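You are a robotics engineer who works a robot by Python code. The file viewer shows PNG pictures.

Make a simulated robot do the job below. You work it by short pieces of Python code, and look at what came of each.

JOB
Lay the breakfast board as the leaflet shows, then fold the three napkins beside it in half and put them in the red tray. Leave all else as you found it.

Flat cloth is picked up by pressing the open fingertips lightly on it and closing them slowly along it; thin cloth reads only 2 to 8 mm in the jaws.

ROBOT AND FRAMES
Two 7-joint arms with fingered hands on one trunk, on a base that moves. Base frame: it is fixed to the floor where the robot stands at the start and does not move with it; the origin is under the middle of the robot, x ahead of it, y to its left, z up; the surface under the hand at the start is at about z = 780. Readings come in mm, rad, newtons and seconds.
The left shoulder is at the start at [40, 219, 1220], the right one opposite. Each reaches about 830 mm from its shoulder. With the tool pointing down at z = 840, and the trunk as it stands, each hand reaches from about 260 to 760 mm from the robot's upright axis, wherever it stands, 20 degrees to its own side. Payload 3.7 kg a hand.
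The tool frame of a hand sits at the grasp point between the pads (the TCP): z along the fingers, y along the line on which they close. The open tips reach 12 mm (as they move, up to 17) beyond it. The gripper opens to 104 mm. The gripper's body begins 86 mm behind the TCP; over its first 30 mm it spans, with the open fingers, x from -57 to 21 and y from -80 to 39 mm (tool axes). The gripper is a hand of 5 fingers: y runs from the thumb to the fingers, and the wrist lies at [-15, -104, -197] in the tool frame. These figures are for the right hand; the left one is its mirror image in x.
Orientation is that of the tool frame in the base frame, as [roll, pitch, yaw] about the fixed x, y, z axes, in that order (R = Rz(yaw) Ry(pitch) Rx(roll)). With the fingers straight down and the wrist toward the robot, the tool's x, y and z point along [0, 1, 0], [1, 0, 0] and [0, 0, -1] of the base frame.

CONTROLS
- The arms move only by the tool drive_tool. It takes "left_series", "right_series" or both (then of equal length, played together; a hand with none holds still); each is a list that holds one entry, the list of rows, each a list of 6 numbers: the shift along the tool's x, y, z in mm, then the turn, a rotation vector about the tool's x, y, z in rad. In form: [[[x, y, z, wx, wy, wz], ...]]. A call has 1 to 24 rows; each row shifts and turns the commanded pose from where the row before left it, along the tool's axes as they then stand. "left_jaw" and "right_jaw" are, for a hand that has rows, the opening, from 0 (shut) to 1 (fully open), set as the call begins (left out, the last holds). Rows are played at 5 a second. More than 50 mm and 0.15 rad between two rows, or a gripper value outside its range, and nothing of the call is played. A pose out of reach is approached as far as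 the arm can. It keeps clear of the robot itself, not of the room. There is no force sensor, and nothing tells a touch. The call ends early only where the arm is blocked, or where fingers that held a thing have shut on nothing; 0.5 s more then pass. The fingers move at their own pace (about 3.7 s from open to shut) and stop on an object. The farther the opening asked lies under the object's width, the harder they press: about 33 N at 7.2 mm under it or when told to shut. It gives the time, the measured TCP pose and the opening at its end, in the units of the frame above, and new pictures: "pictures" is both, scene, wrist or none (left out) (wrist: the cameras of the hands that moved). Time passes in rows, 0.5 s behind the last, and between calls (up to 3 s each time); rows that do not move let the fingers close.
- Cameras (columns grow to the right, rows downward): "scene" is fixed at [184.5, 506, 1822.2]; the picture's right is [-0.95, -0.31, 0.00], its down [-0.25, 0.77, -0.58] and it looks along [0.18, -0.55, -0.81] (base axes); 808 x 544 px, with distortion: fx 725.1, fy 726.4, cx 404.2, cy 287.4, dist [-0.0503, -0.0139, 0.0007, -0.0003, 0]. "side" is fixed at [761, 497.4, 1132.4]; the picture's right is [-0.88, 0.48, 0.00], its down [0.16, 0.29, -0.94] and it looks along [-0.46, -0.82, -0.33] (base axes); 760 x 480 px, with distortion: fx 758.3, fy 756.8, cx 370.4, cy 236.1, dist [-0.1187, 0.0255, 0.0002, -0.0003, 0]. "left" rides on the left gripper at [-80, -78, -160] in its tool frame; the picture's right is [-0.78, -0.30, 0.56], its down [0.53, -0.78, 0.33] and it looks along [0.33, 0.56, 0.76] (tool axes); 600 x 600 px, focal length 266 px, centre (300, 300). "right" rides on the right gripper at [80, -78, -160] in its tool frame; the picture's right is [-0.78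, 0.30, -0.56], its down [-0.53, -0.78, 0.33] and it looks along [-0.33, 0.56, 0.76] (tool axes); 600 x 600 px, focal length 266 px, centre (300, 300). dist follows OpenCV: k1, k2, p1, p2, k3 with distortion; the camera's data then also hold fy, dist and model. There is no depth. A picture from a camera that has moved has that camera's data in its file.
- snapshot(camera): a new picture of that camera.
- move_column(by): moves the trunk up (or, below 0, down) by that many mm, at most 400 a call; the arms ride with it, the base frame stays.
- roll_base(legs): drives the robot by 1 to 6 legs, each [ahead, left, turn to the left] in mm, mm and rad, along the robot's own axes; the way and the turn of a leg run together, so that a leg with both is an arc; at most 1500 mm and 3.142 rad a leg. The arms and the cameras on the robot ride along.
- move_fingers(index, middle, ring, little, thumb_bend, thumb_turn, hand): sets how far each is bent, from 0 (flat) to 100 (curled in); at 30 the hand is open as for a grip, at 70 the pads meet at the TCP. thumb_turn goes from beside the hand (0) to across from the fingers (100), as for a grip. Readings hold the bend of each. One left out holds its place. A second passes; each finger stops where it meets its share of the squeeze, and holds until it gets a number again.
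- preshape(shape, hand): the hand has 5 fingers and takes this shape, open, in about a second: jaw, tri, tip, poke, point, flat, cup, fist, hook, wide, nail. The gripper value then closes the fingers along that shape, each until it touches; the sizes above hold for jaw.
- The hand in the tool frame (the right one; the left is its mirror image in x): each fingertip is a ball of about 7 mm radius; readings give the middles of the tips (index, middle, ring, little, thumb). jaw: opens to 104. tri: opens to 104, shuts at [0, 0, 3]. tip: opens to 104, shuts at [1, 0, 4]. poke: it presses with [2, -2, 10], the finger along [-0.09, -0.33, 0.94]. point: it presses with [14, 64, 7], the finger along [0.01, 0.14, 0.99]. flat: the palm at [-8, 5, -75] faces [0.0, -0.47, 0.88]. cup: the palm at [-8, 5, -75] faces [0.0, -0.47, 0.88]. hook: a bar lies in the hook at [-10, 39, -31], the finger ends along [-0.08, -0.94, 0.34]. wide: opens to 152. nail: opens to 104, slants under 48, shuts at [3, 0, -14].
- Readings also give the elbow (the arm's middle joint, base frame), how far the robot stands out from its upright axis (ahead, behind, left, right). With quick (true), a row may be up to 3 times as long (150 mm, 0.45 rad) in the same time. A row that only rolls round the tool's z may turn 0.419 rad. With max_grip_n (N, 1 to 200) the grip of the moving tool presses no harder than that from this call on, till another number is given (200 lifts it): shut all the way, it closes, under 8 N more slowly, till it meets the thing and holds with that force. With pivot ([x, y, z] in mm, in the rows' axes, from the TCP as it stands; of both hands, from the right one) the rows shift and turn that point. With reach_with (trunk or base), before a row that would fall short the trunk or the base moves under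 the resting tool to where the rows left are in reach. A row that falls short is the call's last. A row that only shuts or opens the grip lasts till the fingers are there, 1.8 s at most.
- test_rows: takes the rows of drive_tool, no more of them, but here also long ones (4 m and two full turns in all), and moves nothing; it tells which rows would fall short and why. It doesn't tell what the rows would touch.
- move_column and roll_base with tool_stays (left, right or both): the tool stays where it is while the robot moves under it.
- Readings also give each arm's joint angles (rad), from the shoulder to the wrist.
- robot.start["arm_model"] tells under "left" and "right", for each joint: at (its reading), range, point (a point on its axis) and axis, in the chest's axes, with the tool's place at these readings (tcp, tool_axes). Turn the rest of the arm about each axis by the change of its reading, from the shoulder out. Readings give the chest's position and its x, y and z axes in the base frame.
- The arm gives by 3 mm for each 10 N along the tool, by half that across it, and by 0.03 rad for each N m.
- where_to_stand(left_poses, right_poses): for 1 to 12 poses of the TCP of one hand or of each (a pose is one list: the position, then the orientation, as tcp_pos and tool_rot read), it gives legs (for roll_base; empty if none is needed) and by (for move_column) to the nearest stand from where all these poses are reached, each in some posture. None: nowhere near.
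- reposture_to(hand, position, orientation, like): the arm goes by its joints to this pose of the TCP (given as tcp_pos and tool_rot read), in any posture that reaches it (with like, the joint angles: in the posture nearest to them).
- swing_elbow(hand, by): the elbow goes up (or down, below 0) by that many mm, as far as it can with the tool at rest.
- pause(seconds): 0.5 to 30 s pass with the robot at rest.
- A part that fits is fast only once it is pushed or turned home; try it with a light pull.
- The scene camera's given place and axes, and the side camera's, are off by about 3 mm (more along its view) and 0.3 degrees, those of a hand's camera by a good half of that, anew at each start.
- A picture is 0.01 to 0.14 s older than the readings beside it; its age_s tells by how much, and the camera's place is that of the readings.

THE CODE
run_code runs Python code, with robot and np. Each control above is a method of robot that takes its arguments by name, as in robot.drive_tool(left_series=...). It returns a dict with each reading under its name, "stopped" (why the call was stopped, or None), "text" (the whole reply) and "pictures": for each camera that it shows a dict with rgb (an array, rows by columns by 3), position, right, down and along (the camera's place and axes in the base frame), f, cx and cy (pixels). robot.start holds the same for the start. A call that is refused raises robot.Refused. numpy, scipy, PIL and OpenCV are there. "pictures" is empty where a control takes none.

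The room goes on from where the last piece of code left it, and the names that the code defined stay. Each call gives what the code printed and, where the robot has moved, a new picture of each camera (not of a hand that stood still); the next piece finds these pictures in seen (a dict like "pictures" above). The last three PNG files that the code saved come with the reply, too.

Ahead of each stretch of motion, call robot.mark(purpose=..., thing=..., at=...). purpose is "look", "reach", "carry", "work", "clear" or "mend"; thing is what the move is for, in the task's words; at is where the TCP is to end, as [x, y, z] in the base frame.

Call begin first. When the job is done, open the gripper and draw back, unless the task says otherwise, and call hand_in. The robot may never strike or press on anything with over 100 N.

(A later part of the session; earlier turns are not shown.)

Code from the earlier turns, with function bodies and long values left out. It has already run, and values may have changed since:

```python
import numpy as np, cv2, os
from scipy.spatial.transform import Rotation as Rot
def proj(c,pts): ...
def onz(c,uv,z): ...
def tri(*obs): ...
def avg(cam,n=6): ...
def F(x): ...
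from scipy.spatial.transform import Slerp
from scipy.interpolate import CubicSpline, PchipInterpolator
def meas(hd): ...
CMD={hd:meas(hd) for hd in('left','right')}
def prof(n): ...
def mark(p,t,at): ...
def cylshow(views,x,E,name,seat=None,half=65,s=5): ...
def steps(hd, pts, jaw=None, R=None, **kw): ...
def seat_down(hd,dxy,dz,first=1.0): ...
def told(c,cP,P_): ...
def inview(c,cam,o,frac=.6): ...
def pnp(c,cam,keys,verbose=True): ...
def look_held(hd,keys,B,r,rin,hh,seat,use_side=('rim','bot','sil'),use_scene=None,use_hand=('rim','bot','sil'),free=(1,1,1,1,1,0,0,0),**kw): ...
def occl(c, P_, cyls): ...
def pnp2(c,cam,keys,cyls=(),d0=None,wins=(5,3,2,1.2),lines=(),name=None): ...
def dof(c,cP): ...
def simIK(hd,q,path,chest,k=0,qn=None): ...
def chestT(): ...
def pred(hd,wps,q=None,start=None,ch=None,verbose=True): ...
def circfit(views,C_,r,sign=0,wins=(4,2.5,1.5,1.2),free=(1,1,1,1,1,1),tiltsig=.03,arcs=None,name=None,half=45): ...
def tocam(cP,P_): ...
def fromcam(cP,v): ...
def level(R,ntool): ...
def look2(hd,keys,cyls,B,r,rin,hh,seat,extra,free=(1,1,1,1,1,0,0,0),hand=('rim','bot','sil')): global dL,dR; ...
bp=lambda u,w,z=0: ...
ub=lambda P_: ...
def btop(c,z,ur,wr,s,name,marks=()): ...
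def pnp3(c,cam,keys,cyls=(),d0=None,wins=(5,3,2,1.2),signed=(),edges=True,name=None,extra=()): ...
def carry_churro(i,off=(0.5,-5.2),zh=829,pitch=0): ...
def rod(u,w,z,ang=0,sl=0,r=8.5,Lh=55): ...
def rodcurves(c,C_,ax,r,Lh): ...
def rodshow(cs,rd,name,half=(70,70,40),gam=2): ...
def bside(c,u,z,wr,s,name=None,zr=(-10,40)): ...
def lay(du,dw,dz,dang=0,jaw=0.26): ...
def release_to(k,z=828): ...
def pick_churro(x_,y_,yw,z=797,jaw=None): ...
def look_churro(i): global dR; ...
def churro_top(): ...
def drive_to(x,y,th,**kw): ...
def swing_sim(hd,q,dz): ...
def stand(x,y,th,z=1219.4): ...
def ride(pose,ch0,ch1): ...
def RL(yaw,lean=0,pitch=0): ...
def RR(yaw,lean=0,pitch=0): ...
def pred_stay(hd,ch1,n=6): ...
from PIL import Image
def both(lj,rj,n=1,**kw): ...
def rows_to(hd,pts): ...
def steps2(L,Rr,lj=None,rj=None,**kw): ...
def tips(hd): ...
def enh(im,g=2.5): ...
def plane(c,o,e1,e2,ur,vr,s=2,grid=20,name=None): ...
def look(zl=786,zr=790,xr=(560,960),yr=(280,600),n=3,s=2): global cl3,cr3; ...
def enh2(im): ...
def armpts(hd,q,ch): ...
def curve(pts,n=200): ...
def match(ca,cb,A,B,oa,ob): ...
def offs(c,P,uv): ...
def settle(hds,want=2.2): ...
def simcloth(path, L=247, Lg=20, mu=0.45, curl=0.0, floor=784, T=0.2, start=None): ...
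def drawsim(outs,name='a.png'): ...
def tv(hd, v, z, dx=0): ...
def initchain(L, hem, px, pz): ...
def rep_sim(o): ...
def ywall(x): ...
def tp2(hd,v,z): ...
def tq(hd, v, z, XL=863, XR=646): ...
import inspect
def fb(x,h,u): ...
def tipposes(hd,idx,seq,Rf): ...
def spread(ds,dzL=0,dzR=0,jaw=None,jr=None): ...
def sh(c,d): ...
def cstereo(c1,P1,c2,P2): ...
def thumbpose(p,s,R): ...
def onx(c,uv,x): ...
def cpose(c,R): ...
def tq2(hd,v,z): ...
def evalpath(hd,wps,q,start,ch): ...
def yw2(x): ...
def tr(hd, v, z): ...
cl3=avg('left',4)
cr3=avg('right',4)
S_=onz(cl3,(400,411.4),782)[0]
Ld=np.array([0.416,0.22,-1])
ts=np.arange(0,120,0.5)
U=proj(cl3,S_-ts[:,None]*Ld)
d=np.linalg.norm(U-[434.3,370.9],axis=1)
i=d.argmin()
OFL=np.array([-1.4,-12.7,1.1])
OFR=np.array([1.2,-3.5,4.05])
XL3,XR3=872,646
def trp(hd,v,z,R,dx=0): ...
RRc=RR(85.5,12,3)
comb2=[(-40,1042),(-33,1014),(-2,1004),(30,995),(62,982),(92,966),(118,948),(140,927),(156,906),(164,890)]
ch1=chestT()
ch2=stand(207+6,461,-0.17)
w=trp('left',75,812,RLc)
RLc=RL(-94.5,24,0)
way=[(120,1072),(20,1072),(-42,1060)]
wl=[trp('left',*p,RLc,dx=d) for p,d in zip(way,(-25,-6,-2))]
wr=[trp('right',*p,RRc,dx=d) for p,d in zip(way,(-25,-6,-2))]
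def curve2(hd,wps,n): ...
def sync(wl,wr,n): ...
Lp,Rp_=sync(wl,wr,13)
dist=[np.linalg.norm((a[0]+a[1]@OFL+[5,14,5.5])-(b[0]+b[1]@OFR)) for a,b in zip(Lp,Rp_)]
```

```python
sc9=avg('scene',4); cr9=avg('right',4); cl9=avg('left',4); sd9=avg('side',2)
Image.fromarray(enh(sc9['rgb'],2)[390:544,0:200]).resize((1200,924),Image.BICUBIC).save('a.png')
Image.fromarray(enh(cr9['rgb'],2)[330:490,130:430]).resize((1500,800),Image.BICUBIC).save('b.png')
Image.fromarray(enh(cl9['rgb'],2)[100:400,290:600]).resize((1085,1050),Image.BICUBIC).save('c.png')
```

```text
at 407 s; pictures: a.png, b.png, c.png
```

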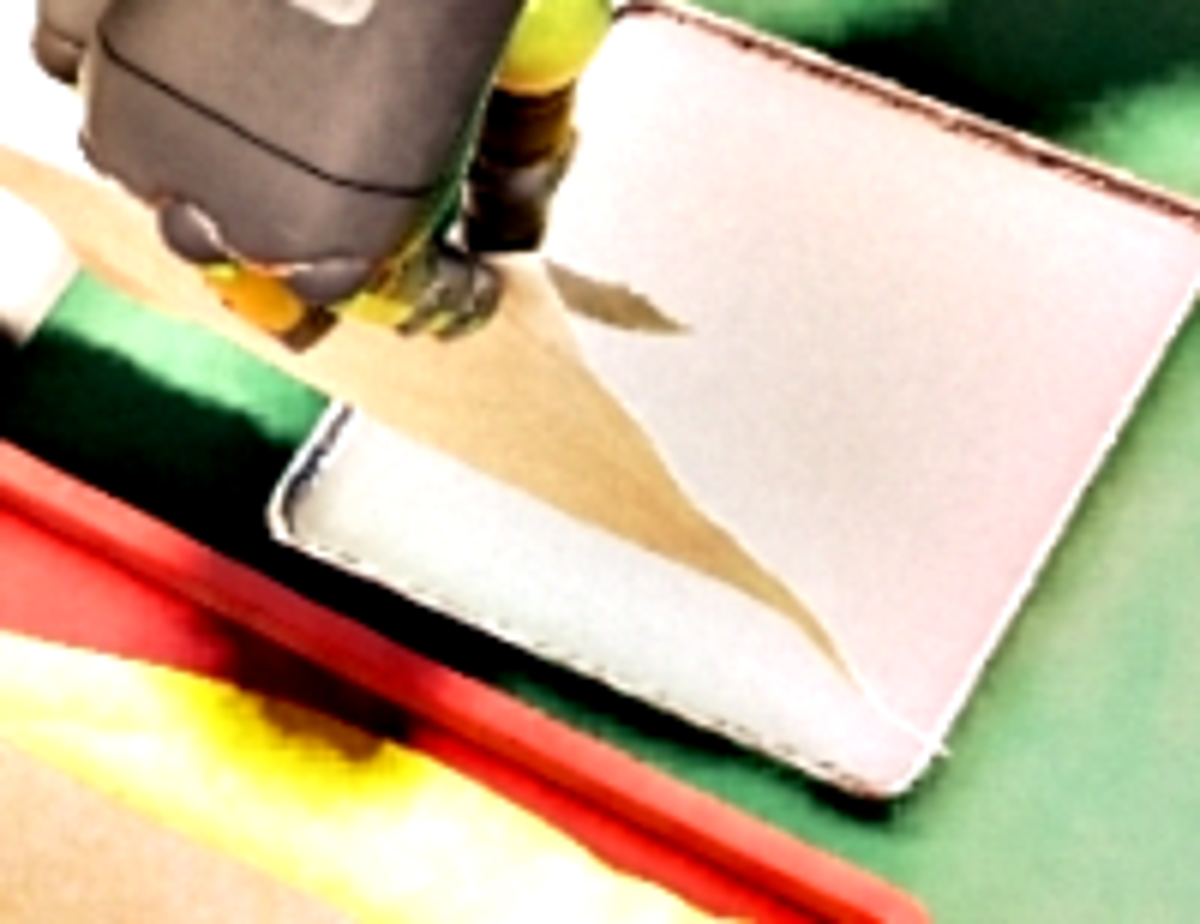

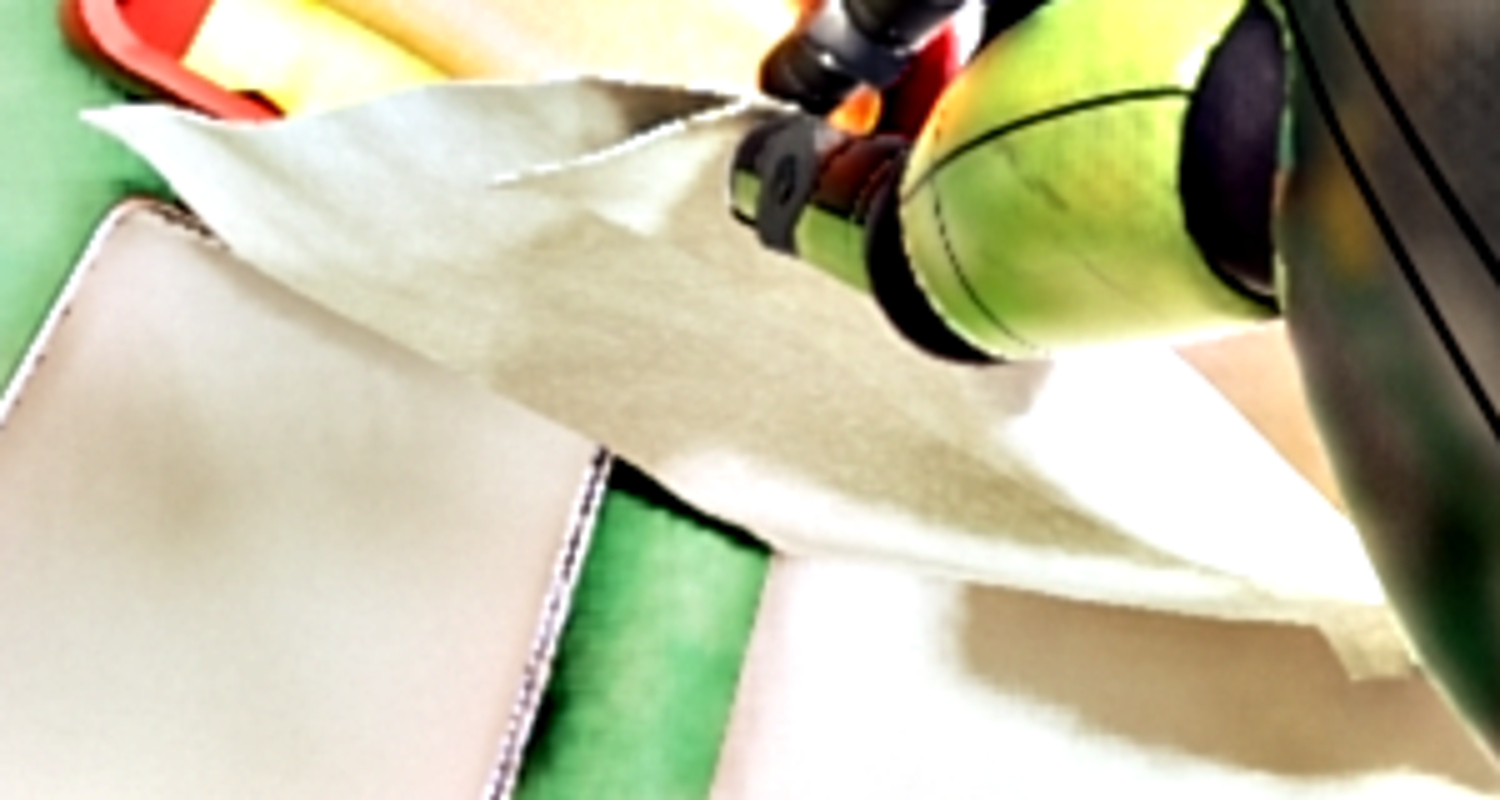

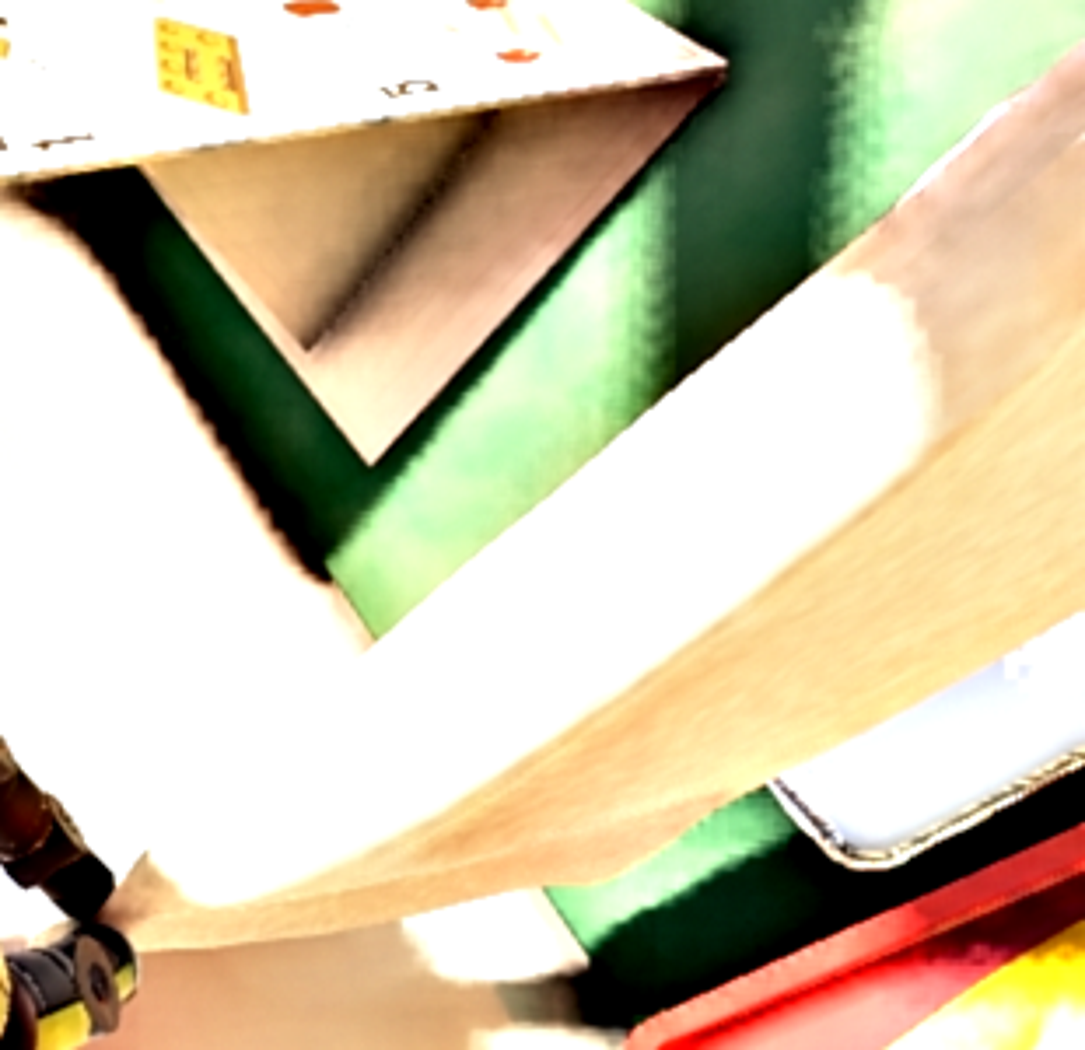

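```python
crT=sh(cr9,np.array([-5,-7,-5.5])); clT=sh(cl9,np.array([0,7,0.]))
pr_=np.array([638.8,302.9,1066.2])-[5,7,5.5]; pl_=np.array([859.7,271.8,1059.5])+[0,7,0]
print('pinches true',pr_,pl_)
print('top near corner',tri((sc9,(692/6,390+330/6)),(crT,(130+490/5,330+184/5))))
print('bottom near corner',tri((sc9,(950/6,390+752/6)),(crT,(130+80/5,330+116/5))))
print('bottom far corner',tri((clT,(290+610/3.5,100+878/3.5)),(crT,(130+775/5,330+550/5))))
print('crest near',tri((sc9,(542/6,390+257/6)),(crT,(130+745/5,330+100/5))))
for x in (870,880,890): print('top far corner?',onx(crT,(130+1352/5,330+680/5),x).round())
```

```text
pinches true [ 633.8  295.9 1060.7] [ 859.7  278.8 1059.5]
top near corner (array([ 618.3,  282.7, 1014.7]), [1.8, 2.7])
bottom near corner (array([597.6, 307.6, 851.3]), [1.5, 1.9])
bottom far corner (array([857.1, 272.9, 837.9]), [0.5, 0.3])
crest near (array([ 626.4,  293. , 1062.6]), [2.8, 4.5])
top far corner? [ 870.  262. 1031.]
top far corner? [ 880.  263. 1026.]
top far corner? [ 890.  264. 1021.]
at 407 s; pictures: none, as the robot has not moved
```

```python
RLc=RL(-94.5,26,0)
comb2=[(-41,1044),(-38,1022),(-26,1010),(0,1004),(31,996),(63,983),(93,967),(119,949),(141,928),(157,908),(165,895),(166,891)]
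def both_at(v,z,dl=(0,0),dx=0,RLx=None,RRx=None):
    return trp('left',v+dl[0],z+dl[1],RLx if RLx is not None else RLc,dx),trp('right',v,z,RRx if RRx is not None else RRc,dx)
rows=[]
for i,(v,z) in enumerate(comb2):
    f=i/(len(comb2)-1); RLi=RL(-94.5,24+min(2,i),0)
    rows.append(both_at(v,z,dl=(5*f,min(8,4*(i+1))-3*f),dx=[1,4,6,7,7,6,5,4,3,2,1,1][i],RLx=RLi))
Lp=[r[0] for r in rows]; Rp_=[r[1] for r in rows]
print(np.round([a[0] for a in Lp]))
for w in (Lp[2],Lp[-1]): print((w[0]+w[1]@[53,20,-45]).round(),890+0.08*(w[0][1]-20))
mark('carry','white napkin',Lp[-1][0])
steps2(Lp,Rp_)
tips('left'); tips('right')
look(796,801,yr=(270,590),n=3)
Image.fromarray(np.hstack([cl3['rgb'],cr3['rgb']])).save('a.png')
```

```text
[[ 863.  260. 1050.]
 [ 867.  263. 1031.]
 [ 870.  275. 1019.]
 [ 873.  301. 1013.]
 [ 875.  333. 1005.]
 [ 877.  365.  991.]
 [ 878.  395.  975.]
 [ 879.  422.  957.]
 [ 880.  444.  935.]
 [ 880.  461.  915.]
 [ 880.  469.  902.]
 [ 880.  471.  898.]]
[ 896.  253. 1083.] 910.4186177192297
[906. 448. 961.] 926.0416490792297
left t 410.4 pos [879.9 470.  897.7] err [ 0.  -0.5  0.1] [-0.001  0.004 -0.   ] w 2.0 q [1.227, 0.456, -1.351, 0.976, 1.724, -0.784, -1.339] stop None
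right t 410.4 pos [659.4 512.3 901.5] err [ 0.1 -0.8  0.6] [ 0.003  0.002 -0.001] w 0.0 q [1.171, 0.227, -1.468, 1.562, 1.262, -0.848, -0.442] stop None
left tool [[-3.1, -5.8, 0.4], [0.3, -19.6, 1.8]] base [[877.7, 476.0, 896.0], [882.5, 489.5, 896.2]]
right tool [[2.3, 3.4, 3.8], [0.1, -10.5, 4.3]] base [[658.2, 516.0, 897.5], [659.4, 502.0, 896.7]]
at 410 s; pictures: scene, right, left, side, b.png, a.png
```

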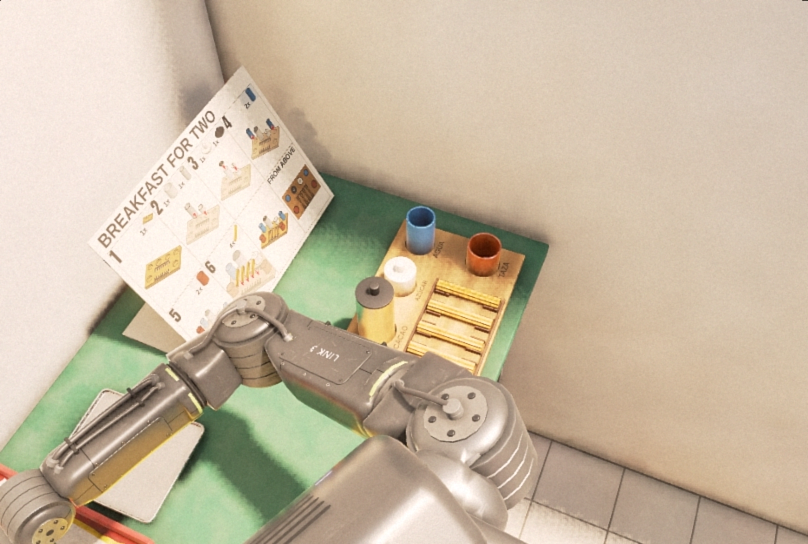

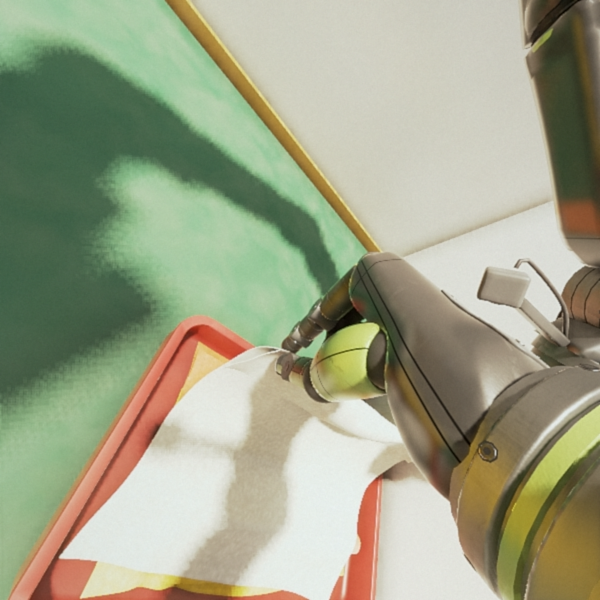

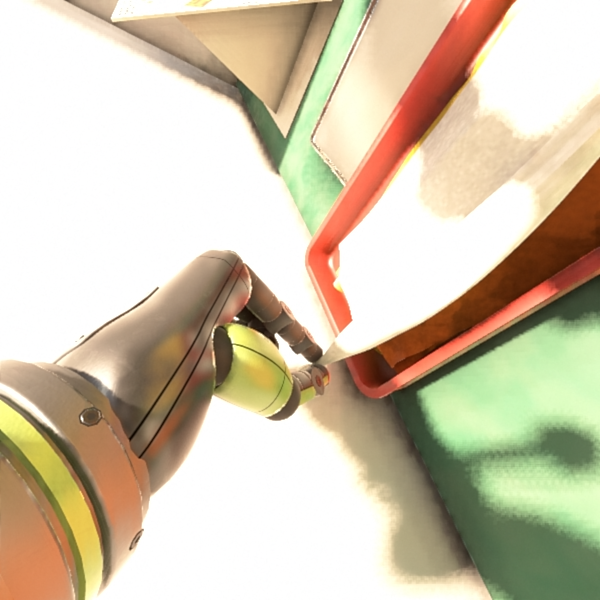

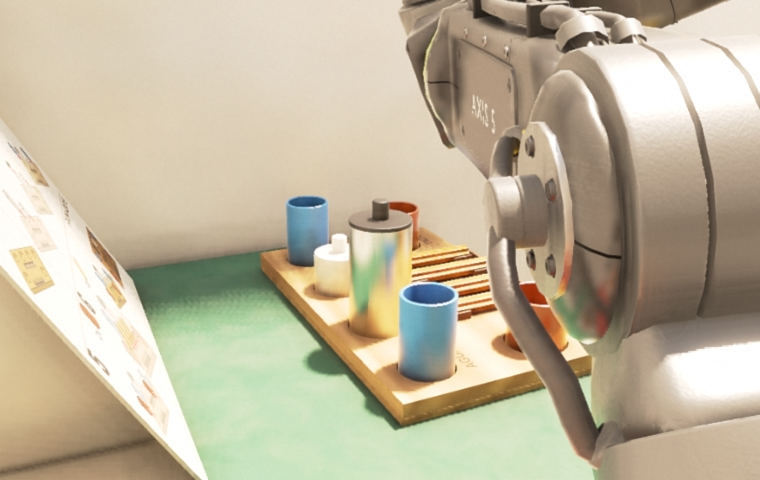

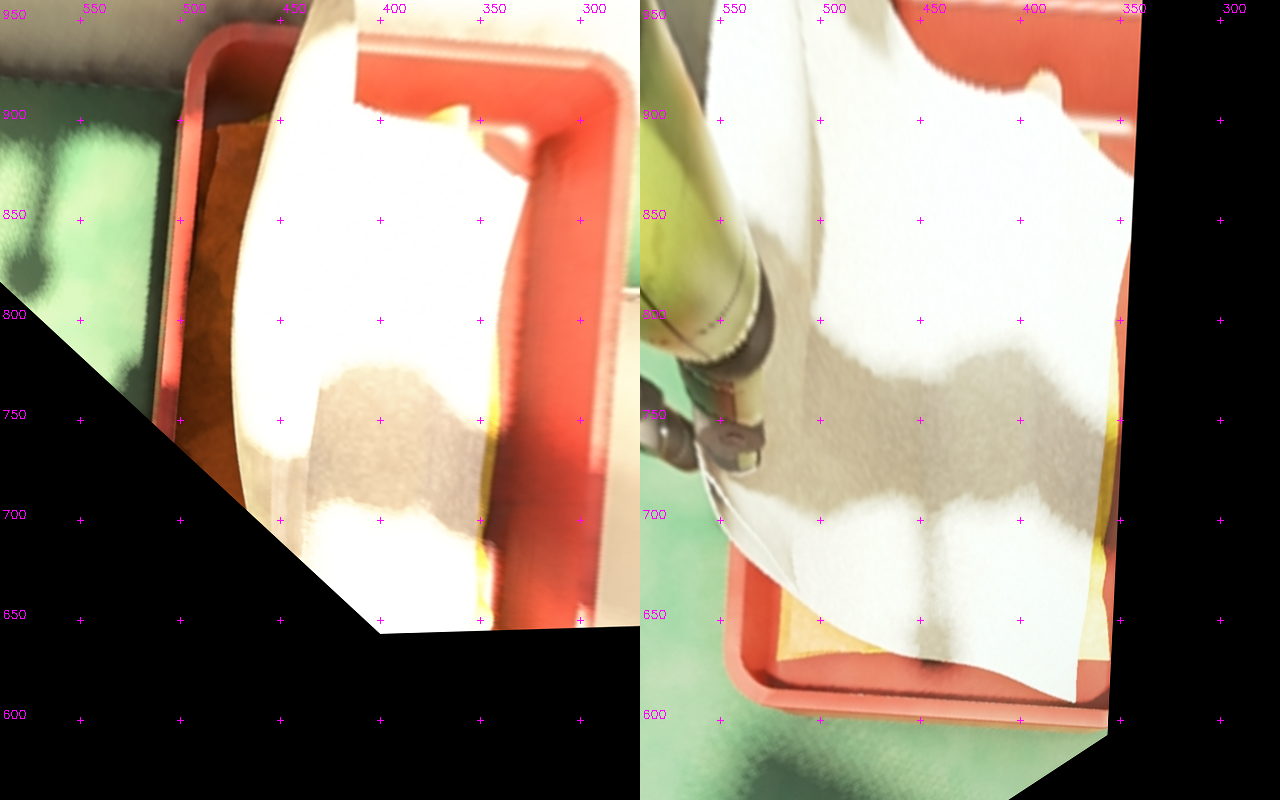

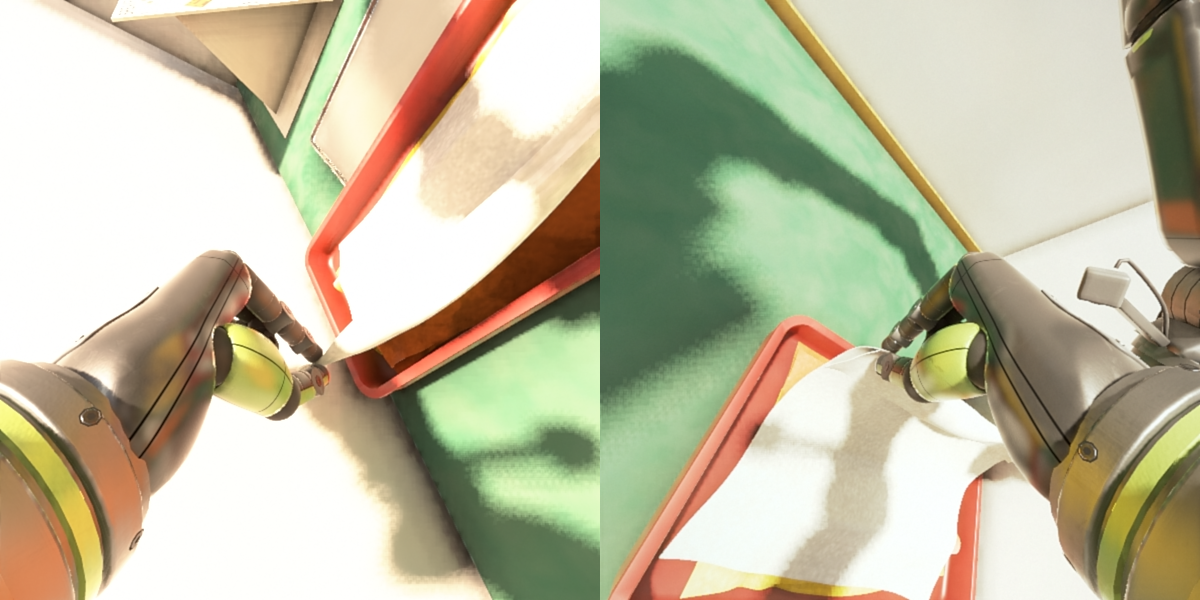

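```python
def simleg(path,L=45,Lg=20,mu=0.9,n=5,T=0.2):
    # path: (x,h,theta); forward = -x ; theta from straight down toward forward
    l=L/n; g=9810.; dt=5e-5; B=g*Lg**3; ks=0.35/dt**2
    dv=lambda th:np.array([-np.sin(np.radians(th)),-np.cos(np.radians(th))])
    a=np.array(path[0],float); P=np.array([a[:2]+dv(a[2])*l*(i-1) for i in range(n+2)]); V=np.zeros_like(P); out=[]
    for a,b in zip([path[0]]+path[:-1],path):
        a=np.array(a,float); b=np.array(b,float); m=int(T/dt)
        for i in range(m):
            F=np.zeros_like(P); F[:,1]=-g
            d=np.diff(P,axis=0); ln=np.linalg.norm(d,axis=1); t=d/ln[:,None]; f=(ks*(ln-l)+0.1/dt*np.sum(np.diff(V,axis=0)*t,1))[:,None]*t; F[:-1]+=f; F[1:]-=f
            th=np.arctan2(t[:-1,0]*t[1:,1]-t[:-1,1]*t[1:,0],np.sum(t[:-1]*t[1:],1)); nr=np.c_[-t[:,1],t[:,0]]/l
            M=(B/l**2*th)[:,None]; F[2:]-=M*nr[1:]; F[1:-1]+=M*(nr[1:]+nr[:-1]); F[:-2]-=M*nr[:-1]
            fn=np.where(P[:,1]<0,np.maximum(0,-2e6*P[:,1]-600*V[:,1]),0); F[:,1]+=fn; F[:,0]-=np.clip(V[:,0]*8000,-mu*fn,mu*fn)
            V+=dt*(F-15*V); P+=dt*V; c=a+(b-a)*(i+1)/m; P[1]=c[:2]; P[0]=c[:2]-dv(c[2])*l; V[:2]=(b-a)[:2]/T
        out.append(P.copy())
    return out
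paths={'direct':[(100,55,45),(85,40,45),(70,25,45),(58,13,45),(52,11,45)],
'vertical':[(92,55,45),(92,40,45),(92,25,45),(88,13,45),(70,12,45),(52,11,45)],
'back':[(88,55,45),(88,42,45),(97,32,45),(102,22,45),(96,13,45),(75,12,45),(52,11,45)]}
for k,p in paths.items():
    for Lg in (14,22):
        o=simleg(p,Lg=Lg); print(k,Lg,[(int(P[-1,0]),int(P[-1,1])) for P in o])
```

```text
direct 14 [(103, 10), (90, 0), (90, 0), (90, 0), (91, 0)]
direct 22 [(93, 10), (78, 0), (78, 0), (79, 0), (80, 0)]
vertical 14 [(95, 10), (85, 0), (85, 0), (85, 0), (86, 0), (86, 0)]
vertical 22 [(85, 10), (77, 0), (74, 0), (73, 0), (73, 0), (74, 0)]
back 14 [(91, 10), (82, 0), (81, 0), (81, 0), (81, 0), (81, 0), (81, 0)]
back 22 [(81, 10), (74, 0), (66, 0), (65, 0), (55, 0), (33, 0), (10, 0)]
at 410 s; pictures: none, as the robot has not moved
```

```python
def simleg2(path,L=45,Lg=20,mu=0.9,n=7,T=0.16,flare=15):
    l=L/n; g=9810.; dt=4e-5; B=g*Lg**3; ks=0.35/dt**2
    dv=lambda th:np.array([-np.sin(np.radians(th)),-np.cos(np.radians(th))])
    a=np.array(path[0],float); P=np.array([a[:2]+(dv(a[2]+flare) if i<3 else dv(8))*l*(i-1) for i in range(n+2)]); V=np.zeros_like(P); out=[]
    for k,(a,b) in enumerate(zip([path[0]]+path[:-1],path)):
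        a=np.array(a,float); b=np.array(b,float); m=int(T/dt)
        for i in range(m):
            c=a+(b-a)*(i+1)/m
            F=np.zeros_like(P); F[:,1]=-g
            d=P[1:]-P[:-1]; ln=np.hypot(d[:,0],d[:,1]); t=d/ln[:,None]; f=(ks*(ln-l)+0.1/dt*((V[1:]-V[:-1])*t).sum(1))[:,None]*t; F[:-1]+=f; F[1:]-=f
            th=np.arctan2(t[:-1,0]*t[1:,1]-t[:-1,1]*t[1:,0],(t[:-1]*t[1:]).sum(1)); nr=t[:,::-1]*[-1/l,1/l]
            M=(B/l**2*th)[:,None]; F[2:]-=M*nr[1:]; F[1:-1]+=M*(nr[1:]+nr[:-1]); F[:-2]-=M*nr[:-1]
            fn=np.maximum(0,-2e6*P[:,1]-600*V[:,1])*(P[:,1]<0); F[:,1]+=fn; F[:,0]-=np.clip(V[:,0]*8000,-mu*fn,mu*fn)
            e=P-(c[:2]+7.5*dv(c[2]+90)); de=np.hypot(e[:,0],e[:,1]); F+=(2e6*np.maximum(0,7.5-de)/de)[:,None]*e
            V+=dt*(F-(40 if k==0 else 12)*V); P+=dt*V; P[1]=c[:2]; P[0]=c[:2]-dv(c[2]+flare)*l; V[:2]=(b-a)[:2]/T
        out.append(P.copy())
    return out
import time; t0=time.time()
for nm,pp in {'step20':[(85,50),(86,42),(97,32),(105,20),(105,10),(80,10),(52,10)],'step32':[(85,50),(87,42),(103,33),(115,21),(117,10),(85,10),(52,10)],'step32hi':[(85,50),(87,42),(103,33),(115,21),(117,16),(85,16),(52,16)]}.items():
    for pit in (10,):
        for Lg in (13,18):
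            o=simleg2([(x,h,pit) for x,h in pp],Lg=Lg); print(nm,pit,Lg,[int(P[-1,0]) for P in o],round(time.time()-t0))
```

```text
step20 10 13 [81, 83, 81, 81, 80, 80, 79] 2
step20 10 18 [79, 78, 78, 77, 64, 52, 52] 3
step32 10 13 [81, 83, 79, 80, 79, 79, 79] 5
step32 10 18 [79, 79, 78, 80, 78, 77, 80] 7
step32hi 10 13 [81, 83, 79, 80, 80, 79, 80] 9
step32hi 10 18 [79, 79, 78, 80, 80, 79, 79] 10
at 410 s; pictures: none, as the robot has not moved
```

```python
src=inspect.getsource(simleg2).replace("def simleg2","def simleg3").replace("            V+=dt*(F-(40","            e=P-(c[:2]-7.5*dv(c[2]+90)); de=np.hypot(e[:,0],e[:,1]); F+=(2e6*np.maximum(0,7.5-de)/de)[:,None]*e\n            V+=dt*(F-(40")
exec(src)
def drawleg(outs,name='a.png'):
    ims=[]
    for o in outs:
        im=np.full((200,420,3),255,np.uint8); f=lambda p:(int(p[0]*3+20),int(185-p[1]*3)); cv2.line(im,(0,185),(420,185),(200,0,0),1)
        for i,P in enumerate(o): cv2.polylines(im,[np.array([f(p) for p in P[1:]])],False,(0,int(200*i/len(o)),255-int(255*i/len(o))),1)
        ims.append(im)
    Image.fromarray(np.vstack([np.hstack(ims[i:i+3]) for i in range(0,len(ims),3)])).save(name)
outs=[]
for nm,pp in {'step20':[(85,50),(86,42),(97,32),(105,20),(105,9),(80,9),(52,9)],'step32':[(85,50),(87,42),(103,33),(115,21),(117,9),(85,9),(52,9)]}.items():
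    for pit in (0,25):
        for Lg,mu in ((13,0.6),(18,0.6),(24,0.9)):
            o=simleg3([(x,h,pit) for x,h in pp],Lg=Lg,mu=mu); outs.append(o); print(nm,pit,Lg,mu,[int(P[-1,0]) for P in o])
drawleg(outs)
```

```text
step20 0 13 0.6 [82, 84, 84, 83, 82, 56, 28]
step20 0 18 0.6 [81, 81, 80, 79, 64, 39, 11]
step20 0 24 0.9 [79, 76, 75, 74, 64, 39, 11]
step20 25 13 0.6 [85, 78, 78, 78, 76, 53, 25]
step20 25 18 0.6 [78, 76, 72, 69, 62, 37, 9]
step20 25 24 0.9 [72, 71, 65, 65, 62, 37, 9]
step32 0 13 0.6 [82, 84, 84, 84, 81, 49, 17]
step32 0 18 0.6 [81, 81, 80, 82, 76, 44, 11]
step32 0 24 0.9 [79, 79, 73, 78, 76, 44, 11]
step32 25 13 0.6 [85, 78, 78, 78, 75, 44, 10]
step32 25 18 0.6 [78, 76, 73, 76, 74, 42, 9]
step32 25 24 0.9 [72, 71, 72, 75, 74, 42, 9]
at 410 s; pictures: a.png
```

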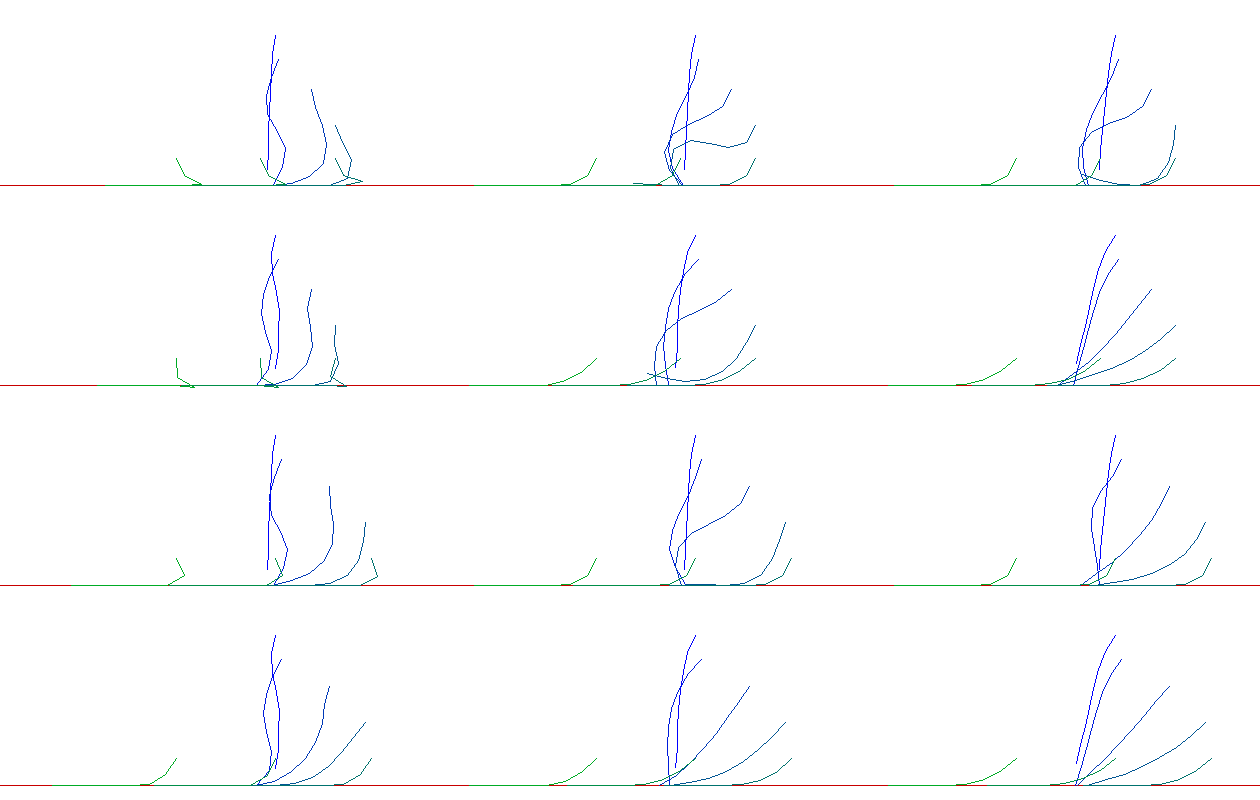

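```python
HR,HL=368,322
def pR(x,h,X,pit): R=RR(85.5,12,pit); return (np.array([X,HR+x,803.5+h])-R@OFR,R)
def pL(x,h,X,pit): R=RL(-94.5,25,pit); return (np.array([X,HL+x,798+h])-R@OFL,R)
sr=[(139,80,657,0),(125,68,654,-4),(108,60,651,-8),(93,54,649,-11),(91,46,648.5,-12),(99,37,649,-12),(109,27,649.5,-11),(114,17,650,-10),(113,11,650,-10)]
sl=[(152,84,878,5),(130,68,875,10),(107,58,872,15),(86,50,870,20),(83,41,869.5,22),(90,32,870,22),(99,23,870.5,22),(104,15,871,22),(103,10,871,22)]
Lp=[pL(*s) for s in sl]; Rp_=[pR(*s) for s in sr]
print(np.round([np.linalg.norm((a[0]+a[1]@OFL+[5,14,5.5])-(b[0]+b[1]@OFR)) for a,b in zip(Lp,Rp_)],1))
pred('left',[Lp[3],Lp[-1],pL(48,13,866,22)]); pred('right',[Rp_[3],Rp_[-1],pR(56,11,645,-15)])
w=Lp[-1]; print('left cam',(w[0]+w[1]@[-80,-78,-160]).round(),'little',(w[0]+w[1]@[53,20,-45]).round()); w=Rp_[-1]; print('right knuckles',(w[0]+w[1]@[-57,39,-86]).round(),(w[0]+w[1]@[-53,30,-45]).round())
```

```text
[226.8 227.6 228.4 229.4 229.6 229.7 229.9 229.9 229.9]
[870. 397. 854.] q [ 1.02  0.25 -1.06  0.68  2.03 -0.74 -1.79] elb [ 558.  690. 1064.] ey 690.0 744.0 ez 1064.0 margin j4 0.65 res 0.0
[871. 414. 814.] q [ 0.99  0.17 -0.95  0.42  2.12 -0.84 -2.07] elb [ 554.  665. 1055.] ey 665.0 690.0 ez 1054.0 margin j4 0.39 res 0.0
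[866. 359. 817.] q [ 1.03  0.02 -0.95  0.28  2.12 -0.8  -2.09] elb [ 555.  618. 1066.] ey 618.0 665.0 ez 1055.0 margin j4 0.25 res 0.0
[650. 465. 861.] q [ 1.21  0.23 -1.57  1.55  1.19 -0.99 -0.4 ] elb [ 488.  141. 1107.] ey 140.0 142.0 ez 1099.0 margin j2 0.63 res 0.0
[651. 485. 818.] q [ 1.13  0.16 -1.61  1.43  1.14 -0.9  -0.43] elb [ 485.  163. 1084.] ey 141.0 163.0 ez 1084.0 margin j2 0.56 res 0.0
[646. 428. 818.] q [ 1.16  0.27 -1.63  1.53  1.15 -0.96 -0.44] elb [ 478.  129. 1094.] ey 129.0 163.0 ez 1084.0 margin j2 0.56 res 0.0
left cam [740. 538. 888.] little [900. 417. 880.]
right knuckles [693. 537. 906.] [696. 521. 867.]
at 410 s; pictures: none, as the robot has not moved
```

```python
def pR(x,h,X,pit): R=RR(85.5,14,pit); return (np.array([X+1,HR+x,803.5+h])-R@OFR,R)
def pL(x,h,X,pit): R=RL(-94.5,25,pit*0.8); return (np.array([X-2,HL+x,798+h])-R@OFL,R)
Lp=[pL(*s) for s in sl]; Rp_=[pR(*s) for s in sr]
mark('work','white napkin',pL(48,13,866,22)[0])
steps2(Lp,Rp_)
tips('left'); tips('right')
look(798,803,yr=(270,590),n=4)
Image.fromarray(np.hstack([enh(cl3['rgb'],1.5)[100:500,250:600],enh(cr3['rgb'],2)[200:600,120:470]])).resize((1750,1000),Image.BICUBIC).save('a.png')
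```

```text
left t 412.6 pos [868.3 412.7 813.4] err [-0.6 -0.6  0. ] [-0.002  0.002  0.002] w 2.0 q [0.984, 0.22, -1.035, 0.565, 2.047, -0.764, -1.922] stop None
right t 412.6 pos [651.1 484.6 818.2] err [-0.4 -0.6  0.2] [ 0.    -0.001 -0.003] w 0.0 q [1.131, 0.168, -1.62, 1.47, 1.086, -0.894, -0.386] stop None
left tool [[-3.1, -5.8, 0.4], [0.3, -19.6, 1.8]] base [[866.0, 417.9, 810.0], [870.7, 430.8, 806.0]]
right tool [[2.3, 5.3, 4.3], [0.1, -10.5, 4.3]] base [[650.3, 489.1, 812.6], [651.1, 473.5, 815.9]]
at 413 s; pictures: scene, right, left, side, b.png, a.png
```

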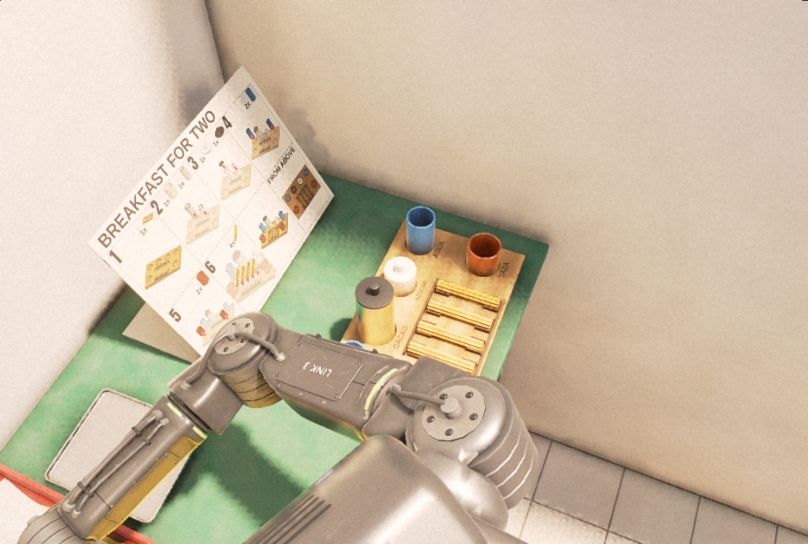

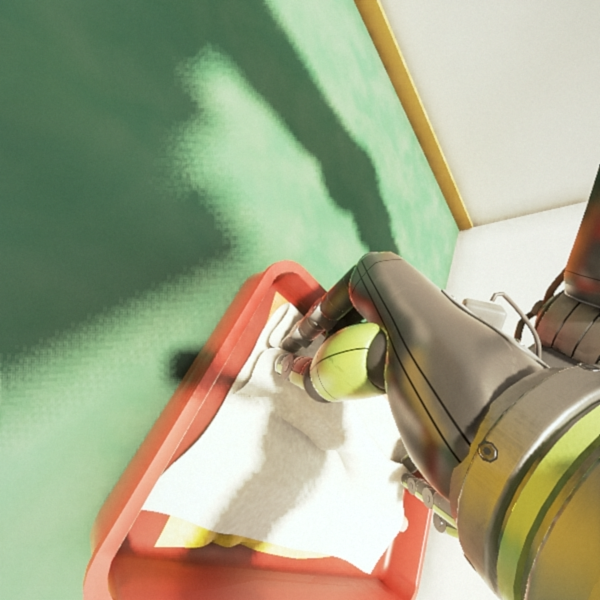

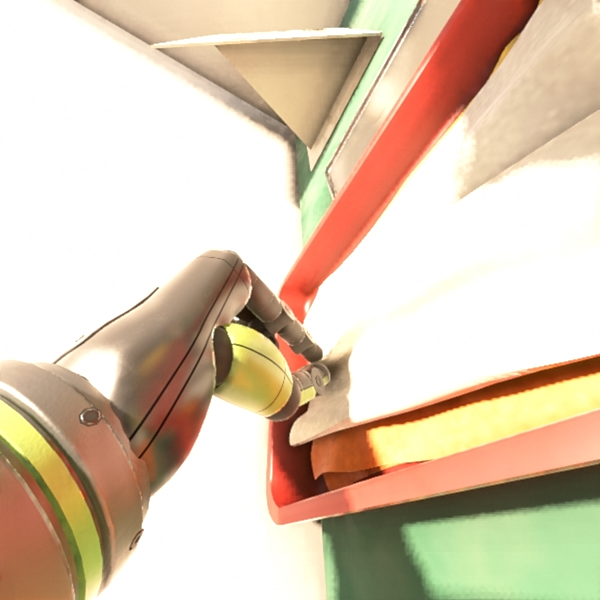

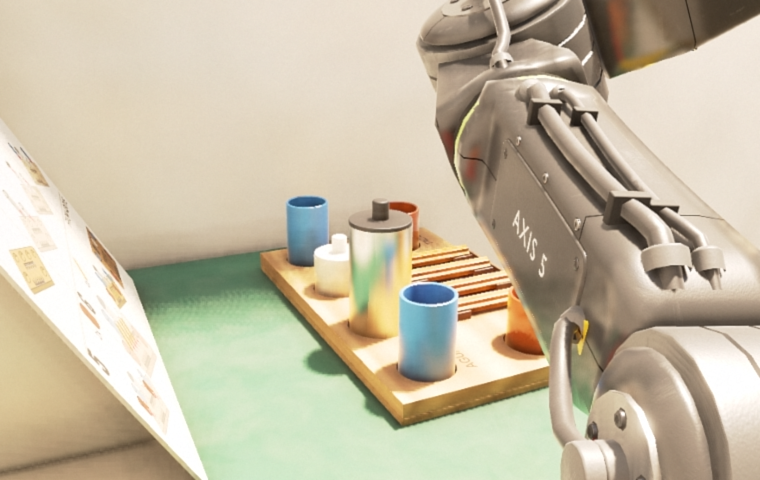

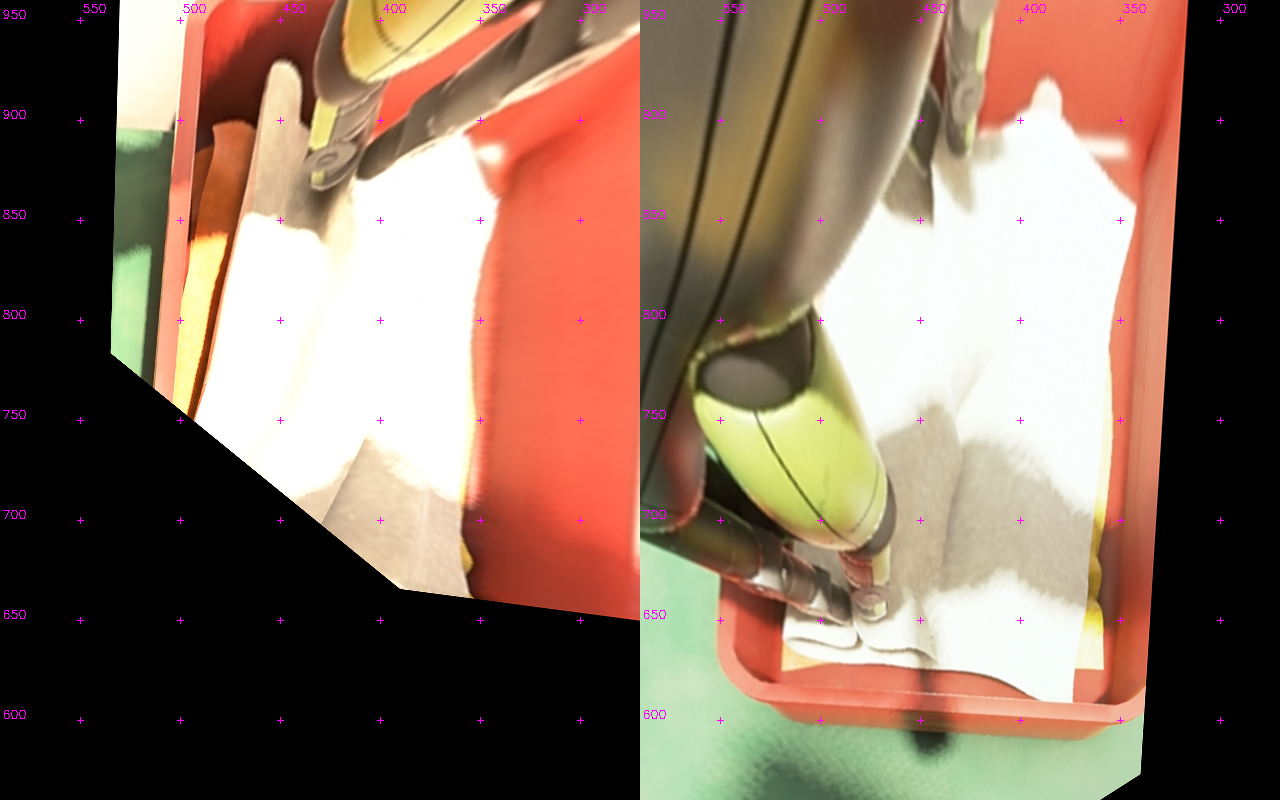

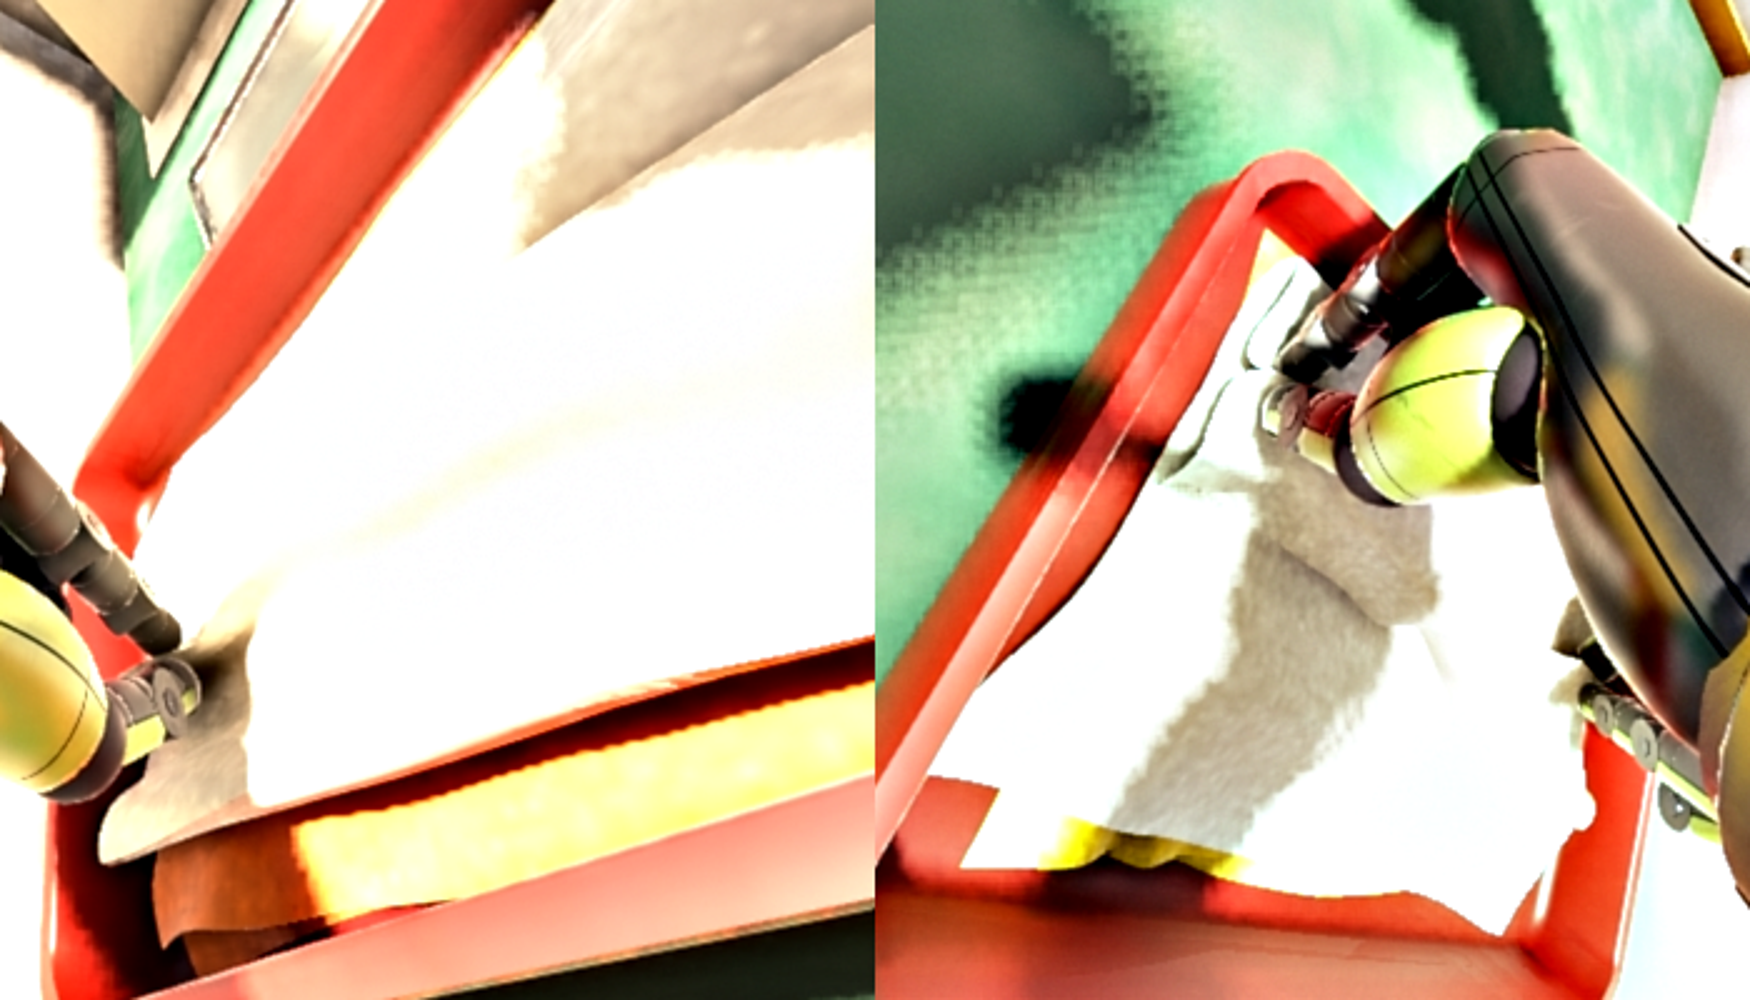

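```python
cr9=avg('right',12); cl9=avg('left',8)
g=cr9['rgb'].astype(float)[320:520,200:420]
g2=np.clip((g-120)/135,0,1)**2.2*255
Image.fromarray(g2.astype(np.uint8)).resize((1320,1200),Image.BICUBIC).save('a.png')
g=cr9['rgb'].astype(float)[320:520,200:420,2]
Image.fromarray((np.clip((g-225)/30,0,1)*255).astype(np.uint8)).resize((1320,1200),Image.BICUBIC).save('b.png')
g=cl9['rgb'].astype(float)[60:460,280:600,2]
Image.fromarray((np.clip((g-150)/105,0,1)**2*255).astype(np.uint8)).resize((960,1200),Image.BICUBIC).save('c.png')
```

```text
at 413 s; pictures: a.png, b.png, c.png
```

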